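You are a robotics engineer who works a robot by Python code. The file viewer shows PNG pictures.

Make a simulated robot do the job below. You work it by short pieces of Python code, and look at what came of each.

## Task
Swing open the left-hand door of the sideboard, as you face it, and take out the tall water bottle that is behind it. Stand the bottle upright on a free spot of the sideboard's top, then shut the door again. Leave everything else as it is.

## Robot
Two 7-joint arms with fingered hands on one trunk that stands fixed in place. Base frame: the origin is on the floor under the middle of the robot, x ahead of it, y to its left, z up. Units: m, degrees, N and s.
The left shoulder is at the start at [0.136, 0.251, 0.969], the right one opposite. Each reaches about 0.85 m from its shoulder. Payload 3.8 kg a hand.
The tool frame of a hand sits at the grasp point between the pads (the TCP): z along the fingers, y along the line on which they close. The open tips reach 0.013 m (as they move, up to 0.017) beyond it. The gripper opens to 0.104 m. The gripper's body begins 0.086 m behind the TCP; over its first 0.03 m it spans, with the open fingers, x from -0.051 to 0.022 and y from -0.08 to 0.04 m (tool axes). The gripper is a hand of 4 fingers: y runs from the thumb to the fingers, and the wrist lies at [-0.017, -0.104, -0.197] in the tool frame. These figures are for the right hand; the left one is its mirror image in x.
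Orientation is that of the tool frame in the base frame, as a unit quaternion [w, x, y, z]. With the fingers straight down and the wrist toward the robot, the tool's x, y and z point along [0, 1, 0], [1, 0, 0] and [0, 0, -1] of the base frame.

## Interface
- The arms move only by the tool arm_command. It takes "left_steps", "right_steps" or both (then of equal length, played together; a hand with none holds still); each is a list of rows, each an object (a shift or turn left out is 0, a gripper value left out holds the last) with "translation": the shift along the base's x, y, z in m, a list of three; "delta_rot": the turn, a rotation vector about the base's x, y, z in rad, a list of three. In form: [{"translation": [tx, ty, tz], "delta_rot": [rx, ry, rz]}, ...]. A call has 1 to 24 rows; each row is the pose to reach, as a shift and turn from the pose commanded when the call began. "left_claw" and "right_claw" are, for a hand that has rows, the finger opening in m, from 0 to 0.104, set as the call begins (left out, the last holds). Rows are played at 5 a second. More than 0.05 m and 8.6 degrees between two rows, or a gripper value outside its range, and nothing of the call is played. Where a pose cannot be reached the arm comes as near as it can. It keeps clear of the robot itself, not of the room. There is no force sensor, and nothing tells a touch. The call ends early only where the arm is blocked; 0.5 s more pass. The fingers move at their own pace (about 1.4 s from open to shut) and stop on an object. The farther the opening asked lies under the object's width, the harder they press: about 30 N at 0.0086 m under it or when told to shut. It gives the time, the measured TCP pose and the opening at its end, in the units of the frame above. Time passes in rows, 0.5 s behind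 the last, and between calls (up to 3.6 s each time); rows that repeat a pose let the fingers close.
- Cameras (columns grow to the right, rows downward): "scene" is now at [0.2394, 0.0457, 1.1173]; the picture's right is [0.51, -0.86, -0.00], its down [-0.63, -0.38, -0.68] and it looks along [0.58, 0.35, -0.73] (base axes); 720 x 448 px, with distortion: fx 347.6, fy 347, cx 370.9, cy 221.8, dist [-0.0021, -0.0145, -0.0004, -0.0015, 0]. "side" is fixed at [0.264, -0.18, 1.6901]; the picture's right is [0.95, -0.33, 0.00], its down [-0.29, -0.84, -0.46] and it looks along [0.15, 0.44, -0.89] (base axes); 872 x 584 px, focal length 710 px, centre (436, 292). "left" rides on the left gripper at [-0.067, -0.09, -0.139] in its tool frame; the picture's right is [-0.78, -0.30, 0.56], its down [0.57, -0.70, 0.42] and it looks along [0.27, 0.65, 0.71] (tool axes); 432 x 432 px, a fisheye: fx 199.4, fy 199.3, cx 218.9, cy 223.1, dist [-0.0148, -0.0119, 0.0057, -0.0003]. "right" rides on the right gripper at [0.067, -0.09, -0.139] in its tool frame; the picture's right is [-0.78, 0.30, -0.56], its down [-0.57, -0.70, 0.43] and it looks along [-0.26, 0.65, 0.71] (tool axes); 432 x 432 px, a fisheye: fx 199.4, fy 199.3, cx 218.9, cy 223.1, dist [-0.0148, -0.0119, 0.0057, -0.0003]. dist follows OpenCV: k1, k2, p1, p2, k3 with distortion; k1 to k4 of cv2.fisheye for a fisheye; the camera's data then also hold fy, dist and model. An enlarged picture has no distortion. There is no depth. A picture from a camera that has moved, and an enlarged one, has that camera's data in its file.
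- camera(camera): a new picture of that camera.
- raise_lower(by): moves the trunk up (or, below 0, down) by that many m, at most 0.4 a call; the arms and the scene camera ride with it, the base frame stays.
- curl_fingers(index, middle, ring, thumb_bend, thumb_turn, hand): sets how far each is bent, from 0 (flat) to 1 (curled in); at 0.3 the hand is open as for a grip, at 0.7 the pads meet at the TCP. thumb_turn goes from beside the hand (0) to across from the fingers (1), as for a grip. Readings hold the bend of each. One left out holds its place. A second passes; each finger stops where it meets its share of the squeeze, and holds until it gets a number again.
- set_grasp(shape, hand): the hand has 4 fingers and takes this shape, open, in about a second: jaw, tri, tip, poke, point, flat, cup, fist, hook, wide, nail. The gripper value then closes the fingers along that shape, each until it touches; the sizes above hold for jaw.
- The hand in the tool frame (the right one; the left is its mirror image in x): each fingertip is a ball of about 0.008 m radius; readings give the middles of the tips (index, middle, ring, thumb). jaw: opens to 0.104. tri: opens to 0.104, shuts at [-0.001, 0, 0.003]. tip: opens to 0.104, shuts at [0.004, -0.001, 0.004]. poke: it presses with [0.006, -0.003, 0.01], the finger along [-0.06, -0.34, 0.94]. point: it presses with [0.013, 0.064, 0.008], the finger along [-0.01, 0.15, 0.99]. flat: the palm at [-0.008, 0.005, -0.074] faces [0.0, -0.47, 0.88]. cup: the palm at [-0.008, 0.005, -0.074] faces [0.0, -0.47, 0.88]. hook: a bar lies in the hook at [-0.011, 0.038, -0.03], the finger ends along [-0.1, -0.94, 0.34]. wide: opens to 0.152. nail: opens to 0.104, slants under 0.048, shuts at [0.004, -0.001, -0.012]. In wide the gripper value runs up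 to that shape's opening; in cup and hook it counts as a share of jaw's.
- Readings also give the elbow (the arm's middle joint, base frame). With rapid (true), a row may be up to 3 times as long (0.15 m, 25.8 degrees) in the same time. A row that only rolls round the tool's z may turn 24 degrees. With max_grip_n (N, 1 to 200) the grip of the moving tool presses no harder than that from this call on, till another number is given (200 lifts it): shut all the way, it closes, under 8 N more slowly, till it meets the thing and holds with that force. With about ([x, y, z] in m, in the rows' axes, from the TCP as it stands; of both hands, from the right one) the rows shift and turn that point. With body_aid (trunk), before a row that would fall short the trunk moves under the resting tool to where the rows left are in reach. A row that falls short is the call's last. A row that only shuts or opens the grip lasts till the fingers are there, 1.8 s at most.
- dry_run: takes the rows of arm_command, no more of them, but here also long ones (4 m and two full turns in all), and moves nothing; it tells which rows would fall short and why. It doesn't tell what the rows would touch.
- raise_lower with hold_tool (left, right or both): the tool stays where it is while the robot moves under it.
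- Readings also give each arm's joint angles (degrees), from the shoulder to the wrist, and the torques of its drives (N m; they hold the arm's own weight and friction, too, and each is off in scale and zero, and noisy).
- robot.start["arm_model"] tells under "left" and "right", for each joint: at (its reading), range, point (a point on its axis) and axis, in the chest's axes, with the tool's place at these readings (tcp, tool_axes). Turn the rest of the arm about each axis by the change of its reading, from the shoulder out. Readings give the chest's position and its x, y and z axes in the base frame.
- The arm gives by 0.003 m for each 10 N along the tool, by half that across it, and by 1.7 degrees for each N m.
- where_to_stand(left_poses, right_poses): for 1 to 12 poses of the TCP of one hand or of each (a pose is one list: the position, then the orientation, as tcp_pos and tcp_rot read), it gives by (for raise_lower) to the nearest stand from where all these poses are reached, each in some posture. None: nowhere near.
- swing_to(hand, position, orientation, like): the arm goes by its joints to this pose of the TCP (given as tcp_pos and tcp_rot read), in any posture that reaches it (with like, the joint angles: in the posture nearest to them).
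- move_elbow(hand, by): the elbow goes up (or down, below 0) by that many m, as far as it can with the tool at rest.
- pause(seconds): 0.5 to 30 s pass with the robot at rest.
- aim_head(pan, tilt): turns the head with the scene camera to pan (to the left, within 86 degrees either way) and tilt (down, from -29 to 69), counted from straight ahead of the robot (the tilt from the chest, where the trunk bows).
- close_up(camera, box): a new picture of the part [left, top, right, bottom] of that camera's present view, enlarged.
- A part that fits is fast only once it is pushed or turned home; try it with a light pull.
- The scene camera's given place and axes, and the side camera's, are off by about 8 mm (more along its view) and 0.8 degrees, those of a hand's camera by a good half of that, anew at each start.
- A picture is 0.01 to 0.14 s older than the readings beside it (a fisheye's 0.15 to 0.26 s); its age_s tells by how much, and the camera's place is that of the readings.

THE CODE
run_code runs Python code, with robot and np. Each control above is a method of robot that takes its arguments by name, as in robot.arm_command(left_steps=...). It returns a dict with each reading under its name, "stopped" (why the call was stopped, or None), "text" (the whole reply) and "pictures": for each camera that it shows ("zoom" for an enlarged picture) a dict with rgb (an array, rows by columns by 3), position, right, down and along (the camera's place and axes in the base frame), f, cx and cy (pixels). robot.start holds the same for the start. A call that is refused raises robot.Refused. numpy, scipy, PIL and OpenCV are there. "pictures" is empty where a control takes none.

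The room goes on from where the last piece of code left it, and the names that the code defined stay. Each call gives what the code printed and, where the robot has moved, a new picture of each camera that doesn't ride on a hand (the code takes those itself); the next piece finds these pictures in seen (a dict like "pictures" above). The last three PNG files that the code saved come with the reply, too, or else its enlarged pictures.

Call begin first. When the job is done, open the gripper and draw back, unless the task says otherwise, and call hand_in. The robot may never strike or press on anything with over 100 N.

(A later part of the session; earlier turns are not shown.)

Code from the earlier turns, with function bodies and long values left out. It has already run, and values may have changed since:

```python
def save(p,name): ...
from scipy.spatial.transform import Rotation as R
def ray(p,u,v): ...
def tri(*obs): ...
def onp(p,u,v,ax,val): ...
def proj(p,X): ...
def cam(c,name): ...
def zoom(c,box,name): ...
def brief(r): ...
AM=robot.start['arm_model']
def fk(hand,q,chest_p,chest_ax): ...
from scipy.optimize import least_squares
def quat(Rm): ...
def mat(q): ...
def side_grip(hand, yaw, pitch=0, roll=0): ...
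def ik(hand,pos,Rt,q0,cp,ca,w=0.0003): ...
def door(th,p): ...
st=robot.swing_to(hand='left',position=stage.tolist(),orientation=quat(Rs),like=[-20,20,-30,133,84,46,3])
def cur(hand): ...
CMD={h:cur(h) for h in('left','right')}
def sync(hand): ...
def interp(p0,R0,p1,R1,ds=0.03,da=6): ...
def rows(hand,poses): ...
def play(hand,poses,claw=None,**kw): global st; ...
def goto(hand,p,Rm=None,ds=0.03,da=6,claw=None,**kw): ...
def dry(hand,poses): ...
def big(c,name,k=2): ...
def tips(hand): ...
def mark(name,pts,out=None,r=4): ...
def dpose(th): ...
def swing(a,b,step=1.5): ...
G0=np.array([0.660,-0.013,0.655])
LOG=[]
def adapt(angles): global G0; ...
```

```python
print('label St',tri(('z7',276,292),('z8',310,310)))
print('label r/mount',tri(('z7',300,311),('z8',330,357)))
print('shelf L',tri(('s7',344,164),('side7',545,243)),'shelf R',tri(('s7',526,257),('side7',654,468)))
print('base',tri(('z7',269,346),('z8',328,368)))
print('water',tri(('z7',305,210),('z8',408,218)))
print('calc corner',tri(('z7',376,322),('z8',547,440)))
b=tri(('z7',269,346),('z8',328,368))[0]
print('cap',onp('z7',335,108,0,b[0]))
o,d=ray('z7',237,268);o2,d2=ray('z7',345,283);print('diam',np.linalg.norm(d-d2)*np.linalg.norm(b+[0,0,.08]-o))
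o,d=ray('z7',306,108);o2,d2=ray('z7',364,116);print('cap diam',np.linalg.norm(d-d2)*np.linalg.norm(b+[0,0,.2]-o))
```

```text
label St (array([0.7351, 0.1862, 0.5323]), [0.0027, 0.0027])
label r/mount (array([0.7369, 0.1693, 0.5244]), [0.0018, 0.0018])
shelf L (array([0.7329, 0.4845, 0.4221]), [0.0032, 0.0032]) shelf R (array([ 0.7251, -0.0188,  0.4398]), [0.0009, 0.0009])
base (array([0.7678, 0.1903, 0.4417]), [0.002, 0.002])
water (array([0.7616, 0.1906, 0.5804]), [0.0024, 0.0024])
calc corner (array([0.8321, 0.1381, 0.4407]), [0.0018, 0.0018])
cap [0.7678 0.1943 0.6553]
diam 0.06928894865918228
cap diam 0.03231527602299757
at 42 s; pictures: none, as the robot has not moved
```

```python
adapt([70,75,80,84,88])
big('left','l4')
```

```text
75 err door frame [-0.0022  0.001  -0.0001] tq [-0.47, 12.97, -0.92, 0.1, 0.02, 0.57, -0.17] q [20.6, 89.5, -100.4, 92.9, 36.7, 91.9, 81.7] el [0.1321, 0.5707, 0.9349] open 0.0001 tips y [0.0017, -0.0001, -0.0027, -0.005]
80 err door frame [-0.0014  0.0026 -0.0022] tq [-1.82, 14.08, -2.08, -1.02, -0.87, 0.11, -0.22] q [20.9, 88.4, -99.2, 81.7, 32.7, 99.0, 88.0] el [0.1331, 0.5715, 0.929] open 0.0001 tips y [0.0023, -0.0001, -0.0027, -0.0044]
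84 err door frame [-0.0017  0.0025 -0.0015] tq [-1.18, 15.28, -1.59, -1.08, -0.61, 0.81, -0.18] q [21.5, 86.6, -98.0, 71.6, 29.4, 105.0, 93.2] el [0.1358, 0.5735, 0.9199] open 0.0001 tips y [0.0023, -0.0001, -0.0027, -0.005]
88 err door frame [-0.002   0.0026 -0.0012] tq [-1.3, 15.78, -1.87, -2.17, -0.92, 0.95, -0.23] q [22.1, 82.5, -96.9, 58.1, 27.0, 113.3, 98.3] el [0.1372, 0.5654, 0.8972] open 0.0001 tips y [0.0007, -0.0001, -0.0031, -0.005]
[ 0.66     -0.017725  0.655   ]
at 46 s; pictures: scene, side, l4.png
```

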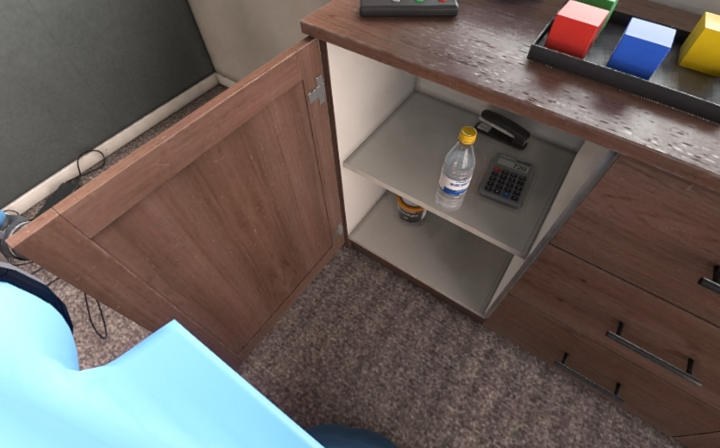

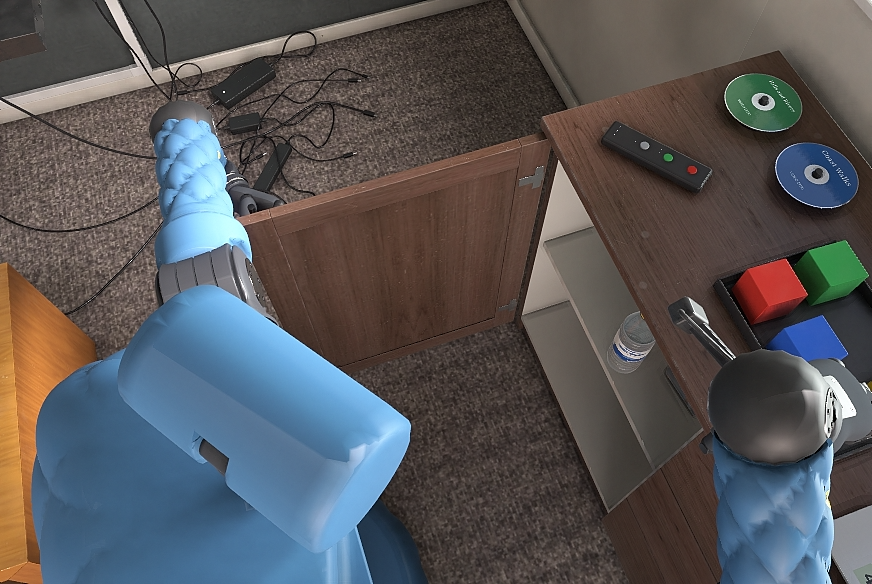

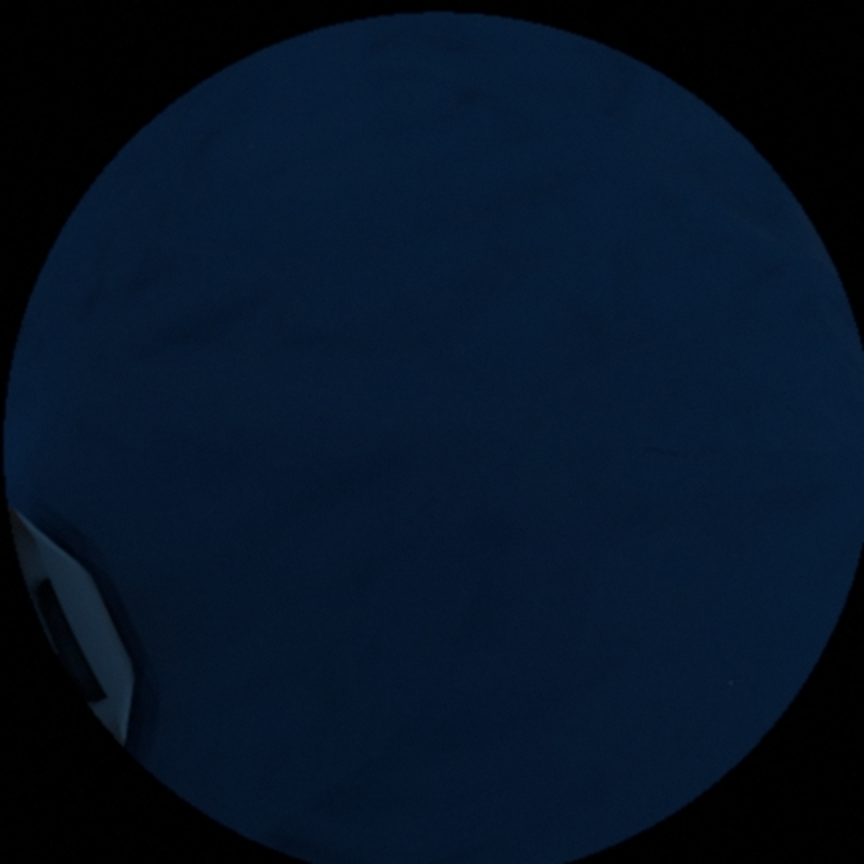

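```python
GRIP88=(cur('left'),st['left_joint angles'],CMD['left']);print(GRIP88)
cam('side','side88')
p0,R0=CMD['left']
play('left',[(p0,R0)]*4,claw=0.045);brief(st)
goto('left',p0+[0.0,0.03,0],side_grip('left',-90),ds=0.01,da=3)
goto('left',p0+[0.02,0.08,0.03],side_grip('left',-65),ds=0.015,da=4);brief(st)
big('left','l4')
```

```text
((array([0.1875, 0.5025, 0.6538]), array([[-0.00420068,  0.97357545, -0.22832694],
       [-0.00152607, -0.22833493, -0.97358145],
       [-0.99999001, -0.00374126,  0.0024449 ]])), [22.1, 82.5, -96.9, 58.1, 27.0, 113.3, 98.3], (array([0.18496022, 0.50038191, 0.655     ]), array([[ 0.        ,  0.97437006, -0.22495105],
       [ 0.        , -0.22495105, -0.97437006],
       [-1.        ,  0.        ,  0.        ]])))
stopped None t 48.8
left [0.1851, 0.5021, 0.6535] [-0.441, -0.551, -0.439, 0.556] 0.0443 q [21.9, 82.5, -97.0, 58.3, 27.3, 113.4, 97.9] tq [0.46, 16.02, -0.32, -2.27, 0.26, 1.07, -0.03] el [0.1372, 0.5654, 0.8972]
right [0.6112, -0.0974, 1.0569] [0.0, 0.707, 0.707, -0.001] 0.1036 q [122.0, 18.8, -53.9, 88.7, 64.9, -115.5, 57.0] tq [16.48, 1.02, 6.17, -0.57, -0.65, 0.35, 0.07] el [0.4364, -0.3308, 1.0594]
chest [0.121, 0.0013, 0.9727] [-0.124, 0.632]
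stopped None t 52.9
left [0.2031, 0.5801, 0.6858] [0.597, 0.38, 0.596, -0.379] 0.0443 q [-28.7, 84.4, -59.5, 62.0, 65.7, 115.6, 103.8] tq [-1.46, 11.28, -1.4, -3.02, 0.31, 0.95, 0.01] el [0.1037, 0.5693, 0.9212]
right [0.6104, -0.098, 1.0577] [0.0, 0.707, 0.707, -0.001] 0.1036 q [121.7, 18.9, -54.0, 88.8, 64.8, -115.4, 57.0] tq [15.36, 1.58, 5.77, -0.18, -0.73, 0.44, 0.07] el [0.4355, -0.3343, 1.0601]
chest [0.1186, 0.001, 0.9754] [-0.124, 0.632]
at 53 s; pictures: scene, side, side88.png, l4.png
```

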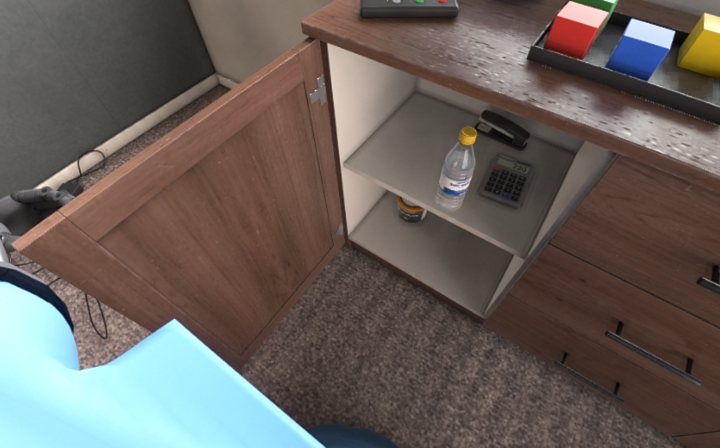

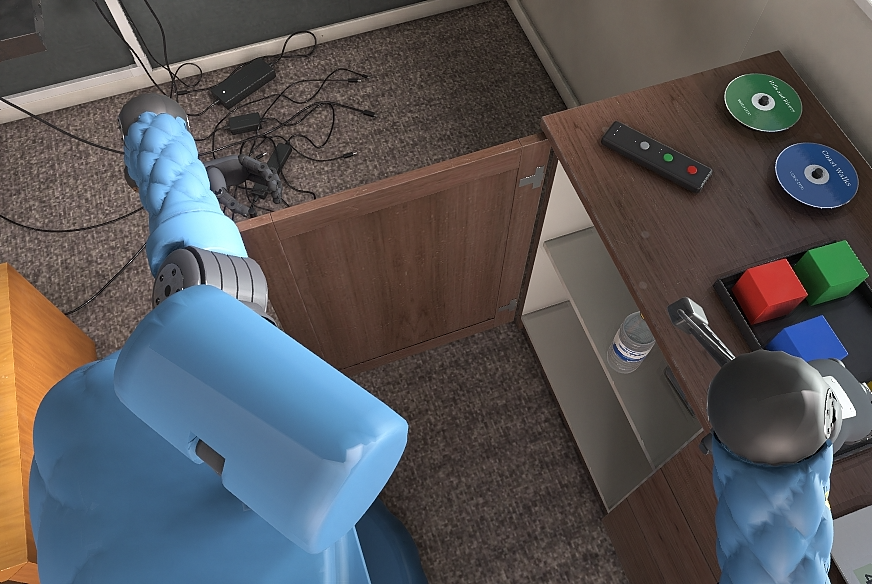

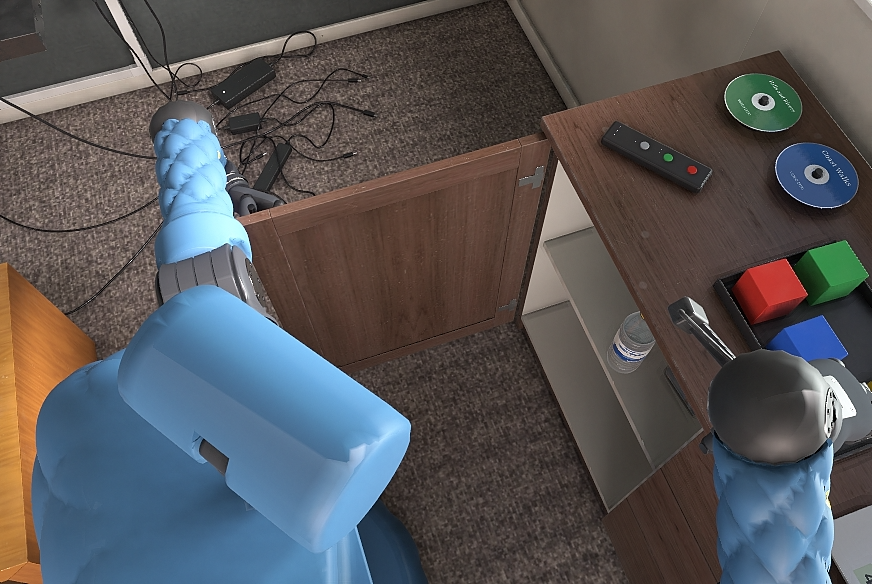

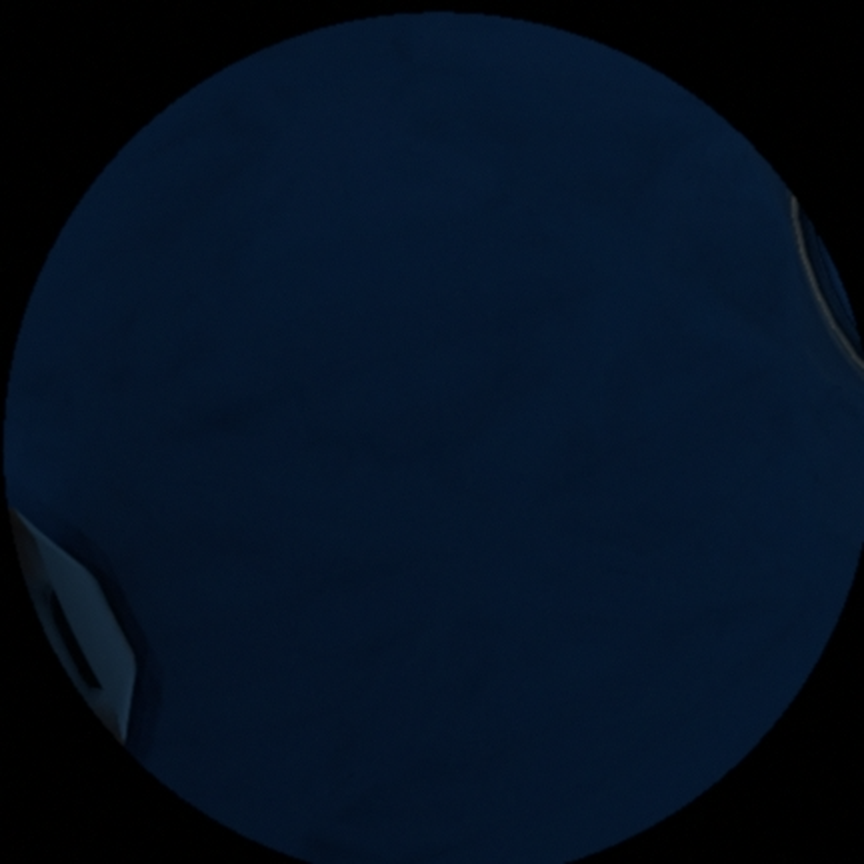

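```python
def chest(): return np.array(st['chest position']),st['chest axes']
def sim(hand,wps,q=None,p=None,show=1):
    q=np.array(st[hand+'_joint angles'] if q is None else q,float);p0,R0=CMD[hand] if p is None else p
    cp,ca=chest()
    for w in wps:
        ps=interp(p0,R0,np.array(w[0],float),w[1],0.04,8)
        for i,(pp,RR) in enumerate(ps):
            q,e,c=ik(hand,pp,RR,q,cp,ca)
            if i==len(ps)-1 or i%show==0: print(pp.round(2),q.round(0),round(e,4),'el',c[3].round(2),'wr',c[5].round(2))
        print('-');p0,R0=ps[-1]
    return q
W=[([0.27,0.61,0.72],side_grip('left',-55,30)),([0.36,0.60,0.88],side_grip('left',-35,35)),([0.52,0.30,0.88],side_grip('left',-25,25)),([0.55,0.27,0.60],side_grip('left',-25,15)),([0.762,0.188,0.55],side_grip('left',-25,15))]
sim('left',W,show=2)
dry('left',[(np.array(a),b) for a,b in W])
```

```text
[0.22 0.59 0.69] [-31.  92. -62.  69.  72. 111.  98.] 0.0 el [0.13 0.57 0.95] wr [0.04 0.71 0.7 ]
[0.25 0.6  0.71] [-33. 107. -70.  84.  83. 105.  89.] 0.0 el [0.19 0.57 1.01] wr [0.07 0.71 0.77]
[0.27 0.61 0.72] [-33. 114. -73.  91.  88. 102.  85.] 0.0 el [0.22 0.56 1.03] wr [0.08 0.7  0.8 ]
-
[0.29 0.61 0.75] [-31. 121. -77.  98.  93. 103.  87.] 0.0 el [0.24 0.54 1.06] wr [0.1  0.68 0.84]
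[0.32 0.6  0.82] [-27. 135. -83. 111.  99. 102.  93.] 0.0 el [0.28 0.5  1.12] wr [0.13 0.65 0.91]
[0.36 0.6  0.88] [ 28. 147. -85. 120.  80.  49. 101.] 0.0 el [0.09 0.45 1.22] wr [0.16 0.61 0.98]
-
[0.38 0.57 0.88] [ 45. 147. -82. 127.  79.  31.  97.] 0.0 el [0.02 0.45 1.2 ] wr [0.18 0.58 0.98]
[0.41 0.5  0.88] [ 43. 147. -74. 141. 114.  29.  67.] 0.0 el [0.03 0.45 1.2 ] wr [0.21 0.5  0.97]
[0.45 0.43 0.88] [ 52. 136. -65. 144. 149.  22.  33.] 0.0277 el [0.02 0.49 1.15] wr [0.25 0.47 0.96]
[0.48 0.37 0.88] [ 19. 142. -39. 144. 147.  38.  56.] 0.0557 el [0.15 0.46 1.21] wr [0.31 0.43 0.97]
[0.52 0.3  0.88] [ -0. 147. -16. 144. 164.  53.  55.] 0.0681 el [0.24 0.43 1.21] wr [0.36 0.36 0.95]
-
[0.52 0.3  0.84] [-33. 113.  16. 144. 164.  77.  18.] 0.0588 el [0.25 0.55 1.03] wr [0.35 0.32 0.86]
[0.53 0.29 0.78] [-66. 116.  40. 144. 161.  93.  16.] 0.0161 el [0.29 0.53 0.96] wr [0.32 0.28 0.81]
[0.54 0.28 0.7 ] [-66. 136.  23. 136. 163. 103.  39.] 0.0 el [0.37 0.47 0.97] wr [0.32 0.27 0.75]
[0.55 0.27 0.64] [-66. 147.  13. 127. 164.  97.  55.] 0.0326 el [0.41 0.42 0.97] wr [0.34 0.29 0.71]
[0.55 0.27 0.6 ] [-66. 147.  12. 124. 164.  90.  56.] 0.0555 el [0.41 0.42 0.97] wr [0.35 0.3  0.71]
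-
[0.59 0.26 0.59] [-66. 147.  15. 119. 164.  83.  55.] 0.0617 el [0.41 0.42 0.97] wr [0.38 0.3  0.7 ]
[0.66 0.23 0.57] [-66. 147.  21. 108. 164.  69.  52.] 0.0827 el [0.41 0.42 0.97] wr [0.44 0.29 0.7 ]
[0.73 0.2  0.56] [-66. 147.  26.  99. 164.  54.  50.] 0.1148 el [0.41 0.42 0.97] wr [0.5  0.3  0.71]
[0.76 0.19 0.55] [-66. 147.  29.  95. 164.  48.  49.] 0.135 el [0.41 0.41 0.97] wr [0.52 0.3  0.72]
-
left hand would fall short: row 2, 3, 4, 5 (row 2: joint 2 at its end (1 is at the shoulder); short by 0.007 m and 1.0 degrees; another posture of the arm reaches the last pose; with body_aid the robot looks for a place from which the rows are in reach)
left fingertips at the last pose, as now bent (base frame): [[0.781, 0.213, 0.558], [0.776, 0.216, 0.538], [0.767, 0.22, 0.519], [0.751, 0.159, 0.549]]
at 53 s; pictures: scene, side
```

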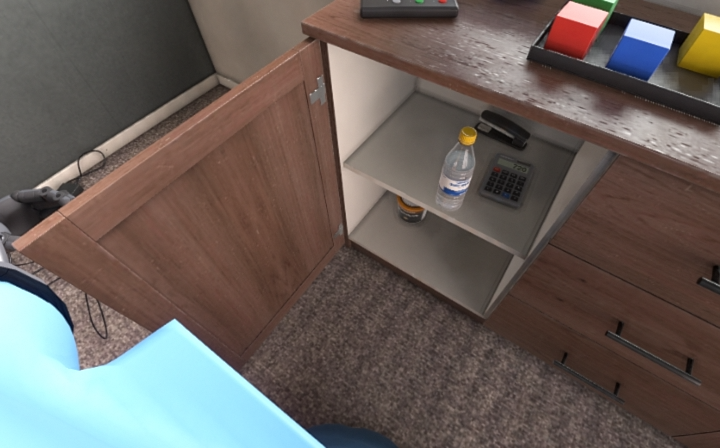

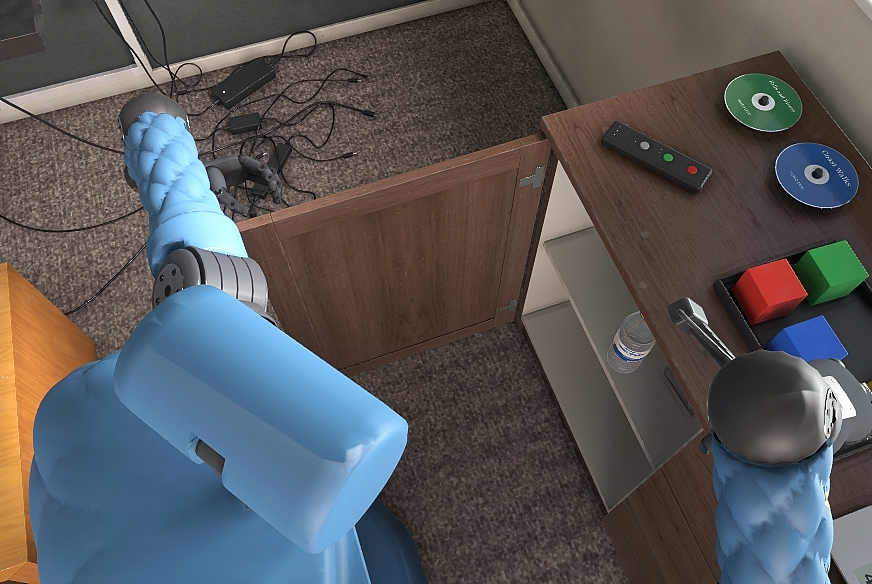

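```python
DOORANG=87.
def boxd(p,lo,hi):
    d=np.maximum(np.maximum(np.array(lo)-p,p-np.array(hi)),0);return np.linalg.norm(d,axis=-1)
def body(hand,q,cp,ca,op=0.06):
    a,b,c=fk(hand,q,cp,ca);pts=[];sx=-1 if hand=='left' else 1
    for t in np.linspace(0.2,1,6): pts.append((*(c[1]+(c[3]-c[1])*t),0.055))
    for t in np.linspace(0.15,1,7): pts.append((*(c[3]+(c[5]-c[3])*t),0.048))
    for x,y,z,r in [(-0.015,-0.06,-0.14,0.04),(-0.013,-0.015,-0.095,0.04),(0.005,0.04,-0.055,0.022),(-0.03,0.04,-0.055,0.022),(0.012,op,-0.003,0.014),(-0.035,op,-0.003,0.014),(0,-op,0,0.012),(0,-0.045,-0.045,0.018),(0.067,-0.09,-0.139,0.025)]:
        pts.append((*(a+b@np.array([x*sx,y,z])),r))
    return np.array(pts)
def clear(hand,q,cp=None,ca=None,ang=None):
    if cp is None: cp,ca=chest()
    B=body(hand,q,cp,ca);p=B[:,:3];r=B[:,3]
    pd=door(-(DOORANG if ang is None else ang),p)
    D={'door':boxd(pd,[0.688,-0.038,0.05],[0.71,0.495,0.78]),'handle':boxd(pd,[0.643,-0.02,0.57],[0.69,0.0,0.75]),
       'top':boxd(p,[0.67,-1.2,0.775],[1.12,0.51,0.808]),'drawers':boxd(p,[0.688,-1.2,0],[1.12,-0.015,0.78]),
       'side':boxd(p,[0.71,0.47,0],[1.12,0.5,0.78]),'shelf':boxd(p,[0.72,-0.02,0.415],[1.12,0.48,0.44]),
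       'orange':boxd(p,[-1,-1,0],[-0.18,0.85,0.8])}
    out={k:round(float((v-r).min()),3) for k,v in D.items()}
    out['torso']=round(float((boxd(p[4:],[-0.1,-0.14,0.7],[0.2,0.14,1.05])-r[4:]).min()),3)
    k=min(out,key=out.get);return out[k],k
def postures(hand,pos,Rt,n=40,seed=0):
    rng=np.random.default_rng(seed);lo,hi=np.array(AM[hand]['range']).T;cp,ca=chest();res=[]
    for i in range(n):
        q,e,c=ik(hand,np.array(pos),Rt,lo+(hi-lo)*(0.15+0.7*rng.random(7)),cp,ca)
        if e<0.002: res.append((q,c[3],float(np.minimum(q-lo,hi-q).min()),clear(hand,q)))
    return res
for yaw,pit in [(-25,0),(-25,15),(-40,0),(-40,15),(-10,10)]:
    res=postures('left',[0.762,0.188,0.55],side_grip('left',yaw,pit),25)
    res=[r for r in res if r[3][0]>0.0];res.sort(key=lambda r:-r[2])
    print(yaw,pit,len(res))
    for r in res[:4]: print('  ',r[0].round(),r[1].round(2),round(r[2]),r[3])
```

```text
-25 0 21
   [  59.   12.  -86.   41.  -58.  -60. -133.] [0.35 0.29 0.73] 35 (0.058, 'shelf')
   [ 55.  12. -72.  41. 110.  55.  44.] [0.33 0.29 0.72] 35 (0.058, 'shelf')
   [  54.   12.  -71.   41.  -71.  -55. -136.] [0.33 0.29 0.72] 35 (0.058, 'shelf')
   [  51.   10.  -61.   41.  -79.  -51. -137.] [0.32 0.28 0.71] 33 (0.058, 'shelf')
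-25 15 16
   [ 50.  17. -58.  60. 126.  48.   8.] [0.31 0.32 0.71] 38 (0.063, 'shelf')
   [ 41.   9. -35.  60. 112.  37.  -1.] [0.28 0.29 0.69] 32 (0.063, 'shelf')
   [ 58.  20. -76.  60. 136.  55.  15.] [0.34 0.34 0.74] 28 (0.059, 'door')
   [ 36.  -2. -11.  60.  94.  24.  -7.] [0.26 0.23 0.67] 21 (0.048, 'torso')
-40 0 23
   [  63.   18.  -97.   42.  -68.  -52. -117.] [0.36 0.32 0.75] 40 (0.058, 'shelf')
   [  61.   19.  -91.   42.  -72.  -50. -118.] [0.35 0.32 0.74] 40 (0.058, 'shelf')
   [  53.   17.  -67.   42.  -93.  -41. -120.] [0.33 0.32 0.72] 40 (0.058, 'shelf')
   [ 58.  18. -81.  42. 100.  47.  61.] [0.34 0.32 0.73] 40 (0.058, 'shelf')
-40 15 23
   [ 57.  26. -74.  61. 124.  37.  23.] [0.33 0.37 0.74] 40 (0.027, 'door')
   [ 62.  27. -85.  61. 128.  41.  28.] [0.35 0.37 0.76] 36 (0.023, 'door')
   [ 39.  11. -24.  61. 103.  13.  -1.] [0.27 0.3  0.68] 34 (0.063, 'shelf')
   [ 36.   0.  -4.  61. 107.   2. -24.] [0.26 0.25 0.67] 23 (0.062, 'torso')
-10 10 16
   [ 54.   7. -64.  46. 126.  64.  19.] [0.34 0.26 0.72] 30 (0.062, 'shelf')
   [ 45.  -2. -31.  46.  97.  51.  13.] [0.3  0.22 0.69] 21 (0.061, 'torso')
   [  61.    9.  -82.   46.  -39.  -70. -156.] [0.36 0.27 0.74] 16 (0.062, 'shelf')
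   [ 42.  -9. -12.  46.  78.  43.  13.] [0.29 0.19 0.69] 14 (0.035, 'torso')
at 53 s; pictures: none, as the robot has not moved
```

```python
from scipy.optimize import minimize
def allclear(hand,q,cp,ca,ang=None):
    B=body(hand,q,cp,ca);p=B[:,:3];r=B[:,3]
    pd=door(-(DOORANG if ang is None else ang),p)
    def sd(p,lo,hi):
        d=np.maximum(np.array(lo)-p,p-np.array(hi));return np.linalg.norm(np.maximum(d,0),axis=-1)+np.minimum(d.max(-1),0)
    return np.concatenate([sd(pd,[0.688,-0.038,0.05],[0.71,0.495,0.78])-r,sd(pd,[0.643,-0.02,0.57],[0.69,0.0,0.75])-r,sd(p,[0.67,-1.2,0.775],[1.12,0.51,0.89])-r,sd(p,[-1,-1,0],[-0.15,0.85,0.8])-r,(sd(p,[-0.1,-0.14,0.7],[0.2,0.14,1.25])-r)[4:]])
def plan(hand,qs,margin=0.07,n=5):
    cp,ca=chest();lo,hi=np.array(AM[hand]['range']).T;qs=np.array(qs,float);m=len(qs)-2
    def f(x):
        Q=np.vstack([qs[0],x.reshape(m,7),qs[-1]]);res=[0.0004*np.diff(Q,axis=0).ravel()]
        for a,b in zip(Q[:-1],Q[1:]):
            for t in np.arange(1,n+1)/n: res.append(3*np.maximum(margin-allclear(hand,a+(b-a)*t,cp,ca),0))
        return np.concatenate(res)
    r=least_squares(f,np.clip(qs[1:-1],lo+11,hi-11).ravel(),bounds=(np.tile(lo+10,m),np.tile(hi-10,m)),x_scale=30,max_nfev=25)
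    return np.vstack([qs[0],r.x.reshape(m,7),qs[-1]])
def showpath(hand,Q,n=3):
    cp,ca=chest()
    for a,b in zip(Q[:-1],Q[1:]):
        for t in np.arange(1,n+1)/n:
            q=a+(b-a)*t;p,Rm,c=fk(hand,q,cp,ca);print(q.round(),'tcp',p.round(2),'el',c[3].round(2),'wr',c[5].round(2),clear(hand,q))
        print('-')
cp,ca=chest()
Rb=side_grip('left',-25,5)
STG=np.array([0.56,0.27,0.62])
qS,e,c=ik('left',STG,Rb,np.array([20,12,-40,90,95,45,10.]),cp,ca);print(qS.round(),e,c[3],clear('left',qS))
q0=np.array(st['left_joint angles'])
import time;t0=time.time()
Q=plan('left',[q0,[0,90,-60,70,70,85,90],[60,85,-70,80,80,60,60],[75,35,-70,100,100,50,20],[45,20,-55,105,100,50,10],qS])
print(time.time()-t0);showpath('left',Q)
```

```text
[  4.  33. -28. 110. 108.  46.   5.] 5.829228373557804e-07 [0.09132646 0.41272853 0.69324375] (0.015, 'door')
11.799160480499268
[ -7.  90. -53.  64.  68.  96. 100.] tcp [0.38 0.61 0.72] el [0.14 0.57 0.94] wr [0.19 0.73 0.69] (0.099, 'door')
[ 14.  96. -47.  66.  71.  77.  96.] tcp [0.51 0.65 0.85] el [0.15 0.57 0.98] wr [0.32 0.74 0.79] (0.13, 'door')
[ 36. 101. -41.  68.  73.  57.  92.] tcp [0.57 0.69 1.04] el [0.14 0.57 1.02] wr [0.38 0.74 0.94] (0.164, 'door')
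-
[ 50.  98. -45.  78.  66.  53.  85.] tcp [0.59 0.61 1.06] el [0.14 0.57 1.  ] wr [0.41 0.69 0.95] (0.154, 'door')
[ 65.  94. -49.  87.  58.  48.  78.] tcp [0.6  0.52 1.09] el [0.15 0.57 0.98] wr [0.44 0.63 0.98] (0.145, 'door')
[ 80.  90. -52.  96.  51.  44.  71.] tcp [0.58 0.43 1.14] el [0.16 0.57 0.98] wr [0.46 0.57 1.02] (0.139, 'door')
-
[ 84.  67. -53. 101.  45.  47.  63.] tcp [0.57 0.25 1.14] el [0.27 0.54 0.93] wr [0.54 0.42 1.01] (0.1, 'door')
[ 88.  44. -54. 106.  38.  50.  55.] tcp [0.49 0.09 1.17] el [0.37 0.46 0.9 ] wr [0.55 0.25 1.02] (0.067, 'door')
[ 92.  21. -54. 112.  32.  53.  47.] tcp [0.34 0.   1.2 ] el [0.44 0.34 0.9 ] wr [0.49 0.1  1.06] (0.109, 'door')
-
[ 56.  16. -45. 103.  36.  58.  40.] tcp [0.5  0.05 1.06] el [0.34 0.32 0.73] wr [0.52 0.11 0.85] (0.076, 'door')
[ 19.  10. -35.  95.  40.  64.  32.] tcp [0.54 0.11 0.8 ] el [0.16 0.29 0.65] wr [0.41 0.12 0.62] (0.075, 'torso')
[-17.   5. -26.  87.  43.  69.  25.] tcp [0.37 0.18 0.54] el [-0.03  0.27  0.69] wr [0.16 0.14 0.49] (0.065, 'torso')
-
[-10.  14. -27.  94.  65.  62.  18.] tcp [0.44 0.24 0.55] el [0.01 0.32 0.68] wr [0.23 0.19 0.52] (0.104, 'torso')
[ -3.  23. -27. 102.  86.  54.  12.] tcp [0.51 0.27 0.58] el [0.05 0.37 0.68] wr [0.29 0.23 0.56] (0.075, 'door')
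[  4.  33. -28. 110. 108.  46.   5.] tcp [0.56 0.27 0.62] el [0.09 0.41 0.69] wr [0.34 0.26 0.62] (0.015, 'door')
-
at 53 s; pictures: none, as the robot has not moved
```

```python
qA,e,c=ik('left',np.array([0.59,0.22,0.90]),side_grip('left',-25,-15),np.array([45,15,-45,115,95,45,10.]),cp,ca);print(qA.round(),e,c[3])
qS,e,c=ik('left',np.array([0.61,0.25,0.58]),Rb,np.array([15,5,-35,95,95,45,15.]),cp,ca);print(qS.round(),e,c[3])
Q=np.array([q0,[0,92,-52,66,68,85,98],[36,98,-45,70,70,57,90],[75,85,-55,90,65,45,65],[75,45,-58,105,75,45,40],qA,qS])
showpath('left',Q)
```

```text
[ 31.  36. -36. 137. 130.  68. -16.] 1.0395312136509954e-06 [0.21885915 0.42667477 0.71251997]
[ 12.  22. -27.  94. 100.  39.  10.] 2.815457907352339e-07 [0.12777927 0.36065247 0.66593301]
[-19.  87. -57.  63.  66. 105. 102.] tcp [0.28 0.59 0.68] el [0.12 0.57 0.93] wr [0.1  0.72 0.67] (0.049, 'handle')
[-10.  89. -54.  65.  67.  95. 100.] tcp [0.36 0.61 0.7 ] el [0.14 0.57 0.94] wr [0.17 0.72 0.68] (0.095, 'door')
[  0.  92. -52.  66.  68.  85.  98.] tcp [0.43 0.62 0.74] el [0.15 0.57 0.95] wr [0.24 0.73 0.71] (0.105, 'door')
-
[ 12.  94. -50.  67.  69.  76.  95.] tcp [0.5  0.64 0.8 ] el [0.15 0.57 0.97] wr [0.3  0.73 0.76] (0.114, 'door')
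[ 24.  96. -47.  69.  69.  66.  93.] tcp [0.55 0.65 0.88] el [0.15 0.57 0.98] wr [0.35 0.73 0.82] (0.141, 'door')
[ 36.  98. -45.  70.  70.  57.  90.] tcp [0.58 0.67 0.98] el [0.15 0.57 1.  ] wr [0.38 0.73 0.9 ] (0.153, 'door')
-
[ 49.  94. -48.  77.  68.  53.  82.] tcp [0.6  0.61 1.  ] el [0.15 0.57 0.98] wr [0.42 0.68 0.9 ] (0.142, 'door')
[ 62.  89. -52.  83.  67.  49.  73.] tcp [0.62 0.55 1.04] el [0.17 0.57 0.96] wr [0.46 0.63 0.92] (0.131, 'door')
[ 75.  85. -55.  90.  65.  45.  65.] tcp [0.63 0.47 1.1 ] el [0.19 0.57 0.96] wr [0.49 0.58 0.97] (0.126, 'door')
-
[ 75.  72. -56.  95.  68.  45.  57.] tcp [0.65 0.36 1.08] el [0.25 0.55 0.92] wr [0.54 0.47 0.93] (0.094, 'door')
[ 75.  58. -57. 100.  72.  45.  48.] tcp [0.65 0.24 1.07] el [0.3  0.51 0.88] wr [0.56 0.36 0.91] (0.054, 'door')
[ 75.  45. -58. 105.  75.  45.  40.] tcp [0.62 0.13 1.08] el [0.35 0.46 0.85] wr [0.55 0.25 0.9 ] (0.015, 'door')
-
[ 60.  42. -51. 116.  93.  53.  21.] tcp [0.61 0.16 1.05] el [0.32 0.45 0.8 ] wr [0.5  0.22 0.86] (-0.04, 'door')
[ 46.  39. -43. 126. 112.  61.   2.] tcp [0.61 0.2  0.99] el [0.28 0.44 0.75] wr [0.44 0.21 0.84] (-0.047, 'door')
[ 31.  36. -36. 137. 130.  68. -16.] tcp [0.59 0.22 0.9 ] el [0.22 0.43 0.71] wr [0.38 0.2  0.83] (-0.038, 'door')
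-
[ 25.  32. -33. 123. 120.  59.  -8.] tcp [0.62 0.24 0.82] el [0.19 0.41 0.69] wr [0.41 0.21 0.76] (-0.019, 'door')
[ 18.  27. -30. 108. 110.  49.   1.] tcp [0.63 0.25 0.71] el [0.16 0.38 0.68] wr [0.41 0.22 0.67] (0.002, 'door')
[ 12.  22. -27.  94. 100.  39.  10.] tcp [0.61 0.25 0.58] el [0.13 0.36 0.67] wr [0.39 0.24 0.58] (0.033, 'door')
-
at 53 s; pictures: none, as the robot has not moved
```

```python
def ike(hand,pos,Rt,q0,ey):
    cp,ca=chest();lo,hi=np.array(AM[hand]['range']).T
    def f(q):
        a,b,c=fk(hand,q,cp,ca)
        return np.r_[(a-pos),0.2*R.from_matrix(b@Rt.T).as_rotvec(),0.05*(c[3][1]-ey),0.0001*np.radians(q-q0)]
    r=least_squares(f,np.clip(q0,lo+1,hi-1),bounds=(lo,hi),x_scale=50)
    return r.x,np.linalg.norm(r.fun[:6]),fk(hand,r.x,cp,ca)[2]
qA,e,c=ike('left',np.array([0.59,0.20,0.95]),side_grip('left',-25,-15),np.array([45,15,-45,115,95,45,10.]),0.31);print(qA.round(),e,c[3])
qB,e,c=ike('left',np.array([0.58,0.24,0.75]),side_grip('left',-25,0),qA,0.31);print(qB.round(),e,c[3])
qS,e,c=ike('left',np.array([0.61,0.25,0.58]),Rb,np.array([15,5,-35,95,95,45,15.]),0.31);print(qS.round(),e,c[3])
qP,e,c=ike('left',np.array([0.75,0.2,0.93]),Rb,qA,0.33);print('place',qP.round(),e,c[3])
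Q=np.array([q0,[0,92,-52,66,68,85,98],[36,98,-45,70,70,57,90],[80,85,-55,90,65,45,65],[85,50,-55,98,75,45,40],[75,15,-40,105,85,45,15],qA,qB,qS])
showpath('left',Q[3:])
```

```text
[ 28.  13. -23. 140. 138.  60. -45.] 2.0349771972550693e-07 [0.2182141  0.31001727 0.66370185]
[  3.  12. -12. 128. 131.  35. -37.] 7.654765708546108e-08 [0.08042569 0.31000469 0.65651499]
[  8.  12. -14.  94.  91.  27.   8.] 5.293157659393944e-08 [0.10595907 0.31000996 0.65328346]
place [ 56.  17. -25. 111. 159.  69. -54.] 5.7272157867722725e-08 [0.34553968 0.32999509 0.73926073]
[ 82.  73. -55.  93.  68.  45.  57.] tcp [0.64 0.39 1.14] el [0.24 0.55 0.93] wr [0.53 0.5  0.98] (0.11, 'door')
[ 83.  62. -55.  95.  72.  45.  48.] tcp [0.65 0.3  1.16] el [0.3  0.52 0.91] wr [0.57 0.41 0.98] (0.088, 'door')
[ 85.  50. -55.  98.  75.  45.  40.] tcp [0.64 0.21 1.17] el [0.35 0.48 0.9 ] wr [0.58 0.32 0.99] (0.063, 'door')
-
[ 82.  38. -50. 100.  78.  45.  32.] tcp [0.62 0.16 1.19] el [0.38 0.43 0.87] wr [0.58 0.24 0.99] (0.036, 'door')
[ 78.  27. -45. 103.  82.  45.  23.] tcp [0.6  0.12 1.21] el [0.4  0.38 0.84] wr [0.56 0.17 0.99] (0.043, 'door')
[ 75.  15. -40. 105.  85.  45.  15.] tcp [0.58 0.1  1.22] el [0.41 0.32 0.82] wr [0.54 0.12 1.01] (0.088, 'door')
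-
[ 59.  14. -34. 117. 103.  50.  -5.] tcp [0.61 0.15 1.14] el [0.36 0.31 0.75] wr [0.49 0.14 0.95] (0.082, 'door')
[ 44.  13. -28. 128. 120.  55. -25.] tcp [0.61 0.18 1.05] el [0.3  0.31 0.7 ] wr [0.44 0.16 0.91] (0.08, 'door')
[ 28.  13. -23. 140. 138.  60. -45.] tcp [0.59 0.2  0.95] el [0.22 0.31 0.66] wr [0.38 0.18 0.88] (0.078, 'door')
-
[ 20.  12. -19. 136. 135.  51. -43.] tcp [0.6  0.21 0.89] el [0.17 0.31 0.65] wr [0.38 0.2  0.84] (0.049, 'top')
[ 12.  12. -15. 132. 133.  43. -40.] tcp [0.6  0.23 0.82] el [0.13 0.31 0.65] wr [0.38 0.21 0.78] (0.036, 'top')
[  3.  12. -12. 128. 131.  35. -37.] tcp [0.58 0.24 0.75] el [0.08 0.31 0.66] wr [0.36 0.23 0.73] (0.055, 'top')
-
[  5.  12. -12. 116. 117.  33. -22.] tcp [0.6  0.25 0.7 ] el [0.09 0.31 0.66] wr [0.38 0.23 0.68] (0.071, 'top')
[  6.  12. -13. 105. 104.  30.  -7.] tcp [0.61 0.25 0.64] el [0.1  0.31 0.65] wr [0.39 0.23 0.63] (0.092, 'door')
[  8.  12. -14.  94.  91.  27.   8.] tcp [0.61 0.25 0.58] el [0.11 0.31 0.65] wr [0.39 0.24 0.58] (0.089, 'door')
-
at 53 s; pictures: none, as the robot has not moved
```

```python
sync('right');goto('right',[0.55,-0.33,1.08]);
def hop(hand,q):
    global st
    cp,ca=chest();p,Rm,c=fk(hand,np.array(q,float),cp,ca)
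    st=robot.swing_to(hand=hand,position=p.tolist(),orientation=quat(Rm),like=[float(x) for x in q]);sync(hand)
    qq=np.array(st[hand+'_joint angles']);print(st['stopped'],st['t'],qq,st[hand+'_tcp_pos'],'el',st[hand+'_elbow'],clear(hand,qq))
    return st['stopped'] is None and np.abs(qq-q).max()<15
OVER=[[0,92,-52,66,68,85,98],[36,98,-45,70,70,57,90],[82,85,-55,85,65,45,65],[92,50,-55,90,75,45,40],[80,15,-40,98,85,45,15]]
for q in OVER[:3]:
    if not hop('left',q): break
big('left','l4')
```

```text
None 57.5 [ -9.3  93.3 -44.8  66.9  69.9  86.6  97.1] [0.4341, 0.6203, 0.7327] el [0.1527, 0.5721, 0.9559] (0.103, 'door')
None 59.9 [ 36.   99.7 -46.   71.3  71.7  57.7  89.4] [0.5813, 0.6682, 0.9763] el [0.1478, 0.5707, 1.005] (0.152, 'door')
None 62.7 [ 71.5  85.1 -44.8  85.6  64.2  45.   65.1] [0.6199, 0.513, 1.1509] el [0.1857, 0.5717, 0.9611] (0.128, 'door')
at 63 s; pictures: scene, side, l4.png
```

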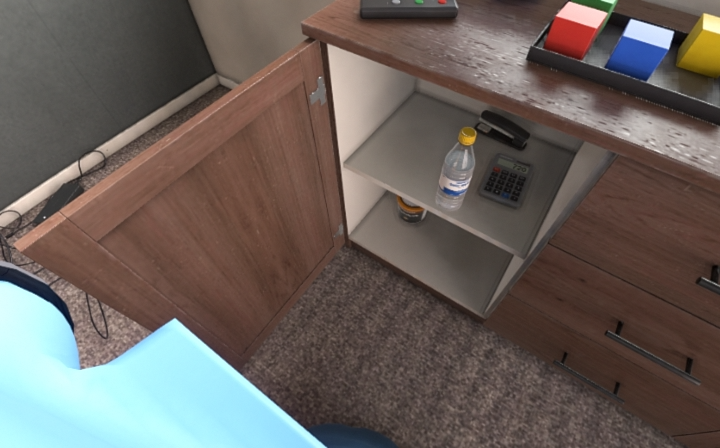

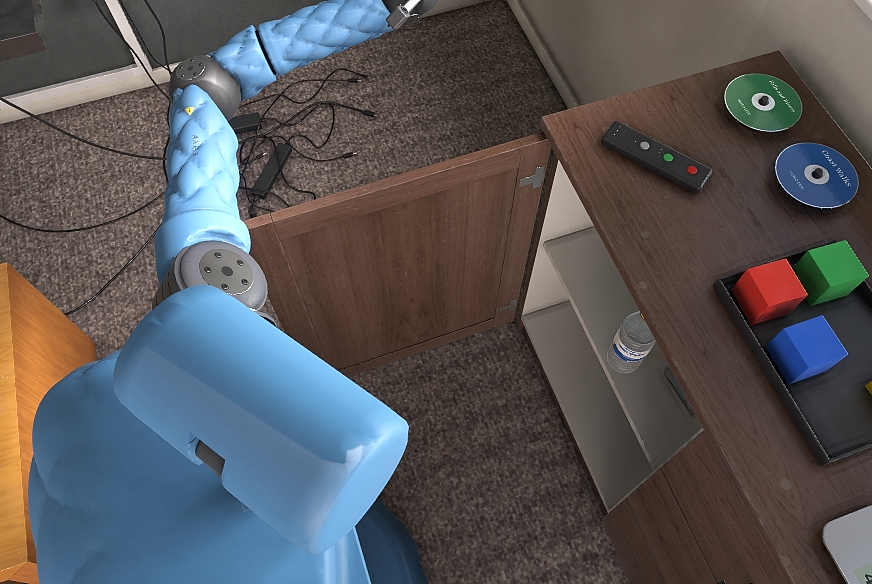

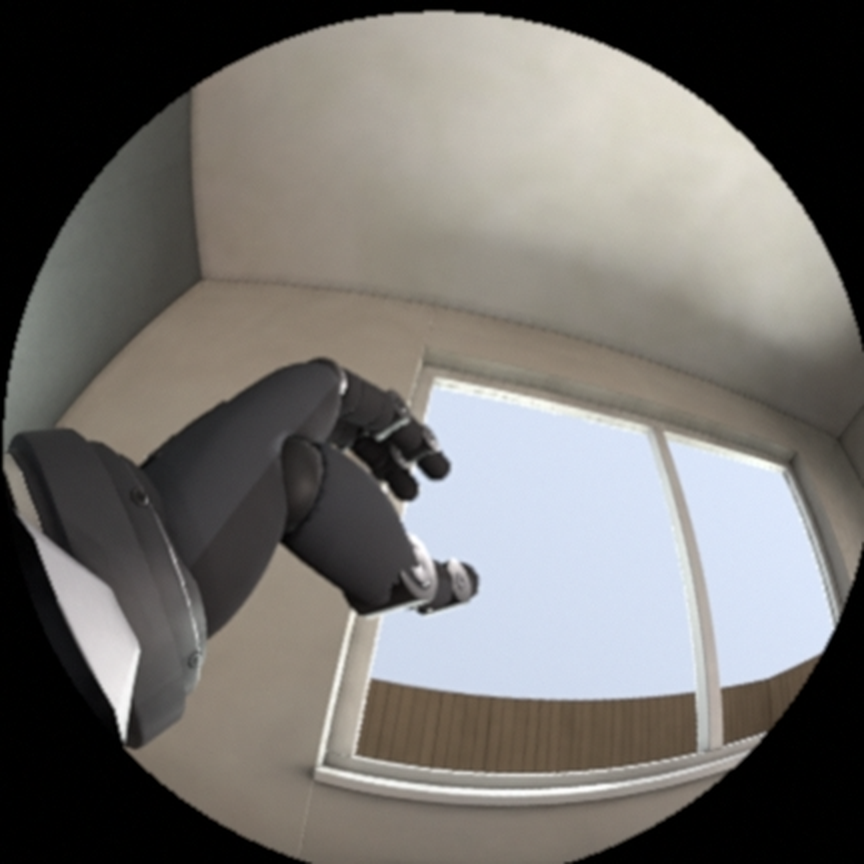

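```python
for q in OVER[3:]+[[55,12,-32,118,110,52,-12]]:
    if not hop('left',q): break
```

```text
None 65.1 [ 99.8  53.3 -66.5  91.5  82.5  50.5  37.2] [0.6561, 0.2531, 1.2263] el [0.3513, 0.4936, 0.9513] (0.118, 'door')
None 66.8 [ 96.   26.9 -63.8  98.9 101.1  65.5  15.5] [0.6167, 0.101, 1.2426] el [0.4272, 0.3722, 0.9232] (0.111, 'door')
at 67 s; pictures: scene, side
```

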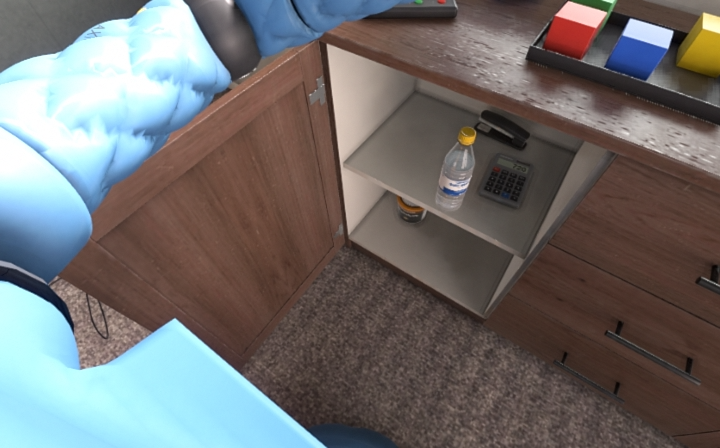

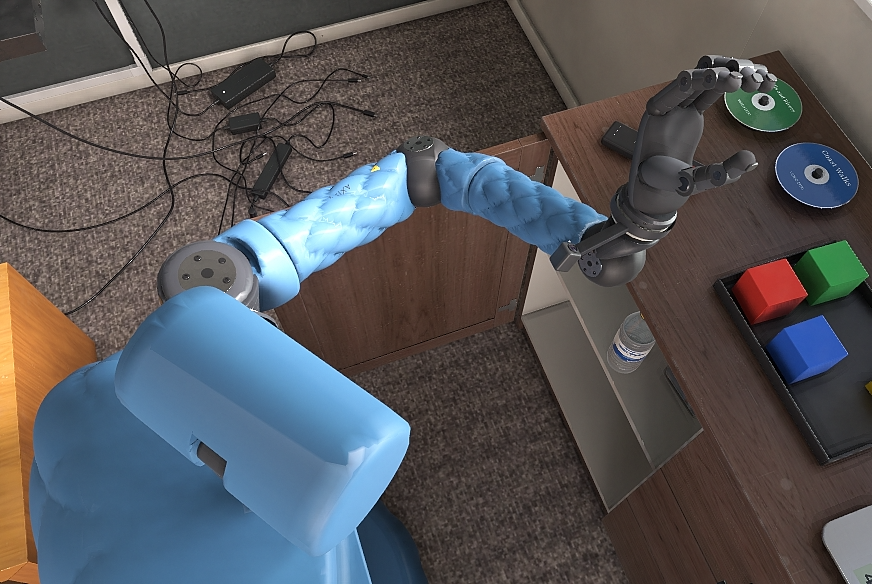

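```python
def rep(hand='left'):
    qq=np.array(st[hand+'_joint angles']);print(st['stopped'],st['t'],qq,st[hand+'_tcp_pos'],'el',st[hand+'_elbow'],clear(hand,qq))
st=robot.move_elbow(hand='left',by=-0.13);rep();sync('left')
Rb=side_grip('left',-12,0)
p0,R0=CMD['left']
ps=interp(p0,R0,np.array([0.60,0.15,0.98]),side_grip('left',-12,-15),0.03,5)
print(len(ps));dry('left',ps)
for i in range(0,len(ps),3):
    if not play('left',ps[i:i+3]): break
    rep()
    if clear('left',np.array(st['left_joint angles']))[0]<0.04: break
```

```text
None 68.3 [ 70.6  -0.8 -21.5  98.9  62.2  25.9  23.4] [0.6169, 0.1015, 1.2427] el [0.4089, 0.2384, 0.7953] (0.136, 'torso')
13
every row is in reach
left fingertips at the last pose, as now bent (base frame): [[0.607, 0.18, 0.991], [0.613, 0.179, 0.971], [0.614, 0.179, 0.949], [0.596, 0.119, 0.981]]
None 69.4 [ 56.6  -7.6 -18.5 111.7  86.   22.5 -10.5] [0.6145, 0.1137, 1.1818] el [0.3556, 0.1989, 0.7394] (0.082, 'torso')
None 71.0 [ 49.1  -3.8 -25.6 121.6 106.2  38.7 -33.2] [0.6069, 0.1242, 1.123] el [0.324, 0.2187, 0.7124] (0.069, 'torso')
None 72.1 [ 46.3   2.  -33.7 127.3 112.   59.2 -39.3] [0.6051, 0.1362, 1.0607] el [0.3114, 0.2437, 0.6992] (0.079, 'torso')
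None 73.0 [ 46.4   6.9 -41.  130.8 116.5  79.3 -41.4] [0.6006, 0.1481, 1.0003] el [0.3082, 0.2695, 0.7] (0.094, 'torso')
None 73.6 [ 46.7   8.2 -42.9 131.3 118.2  85.6 -41.6] [0.599, 0.1511, 0.9802] el [0.3098, 0.2767, 0.701] (0.099, 'torso')
at 74 s; pictures: scene, side
```

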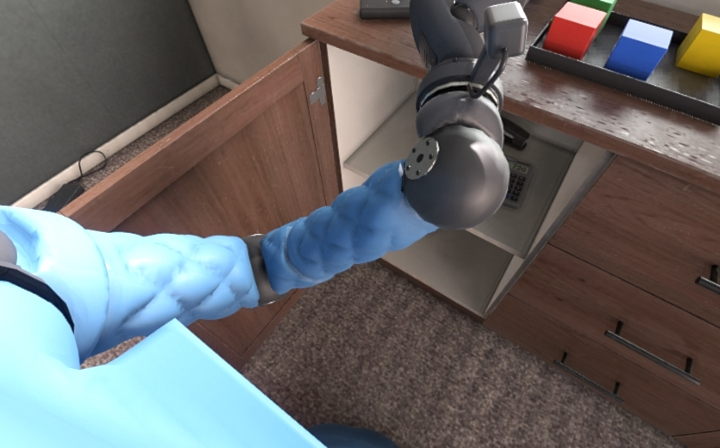

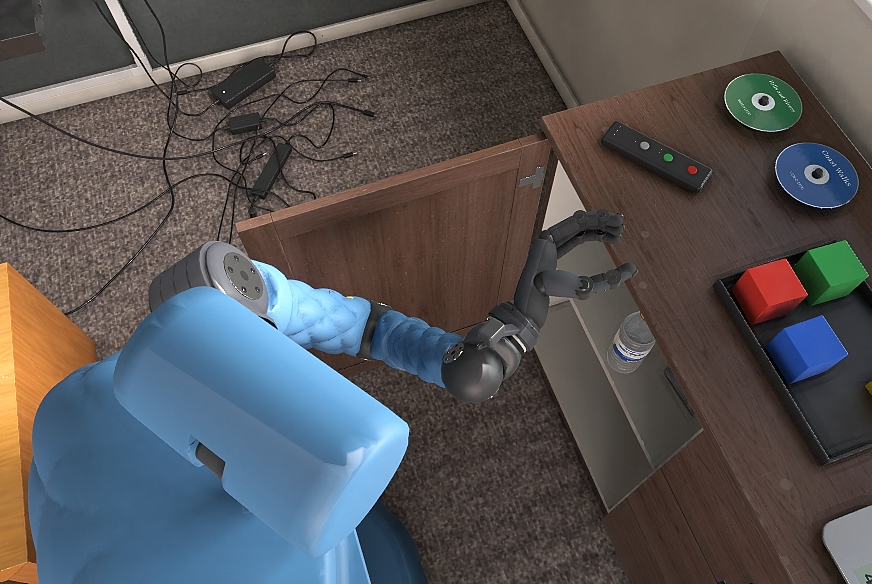

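```python
def careful(hand,wps,k=3,lim=0.035,ds=0.03,da=5,claw=None,**kw):
    for p,Rm in wps:
        p0,R0=CMD[hand];ps=interp(p0,R0,np.array(p,float),Rm,ds,da)
        for i in range(0,len(ps),k):
            if not play(hand,ps[i:i+k],claw,**kw): return False
            rep(hand)
            if clear(hand,np.array(st[hand+'_joint angles']))[0]<lim: print('halt: clearance');return False
    return True
careful('left',[([0.59,0.18,0.78],Rb),([0.62,0.215,0.57],Rb)],claw=0.104)
big('left','l5')
```

```text
None 75.0 [ 38.1  15.8 -45.9 130.7 117.7  85.8 -33.8] [0.5957, 0.1649, 0.8934] el [0.2633, 0.32, 0.68] (0.071, 'top')
None 76.1 [ 30.2  20.7 -46.5 126.5 117.6  83.4 -25.9] [0.5931, 0.1775, 0.8097] el [0.2231, 0.3455, 0.6749] (0.045, 'door')
None 76.6 [ 28.4  22.3 -47.2 124.6 117.7  83.  -23.4] [0.5921, 0.1815, 0.7804] el [0.2084, 0.3546, 0.6732] (0.036, 'door')
None 77.7 [ 25.4  24.1 -48.3 111.8 113.3  77.6  -8.1] [0.6002, 0.194, 0.7023] el [0.1948, 0.3629, 0.6734] (0.026, 'door')
halt: clearance
at 78 s; pictures: scene, side, l5.png
```

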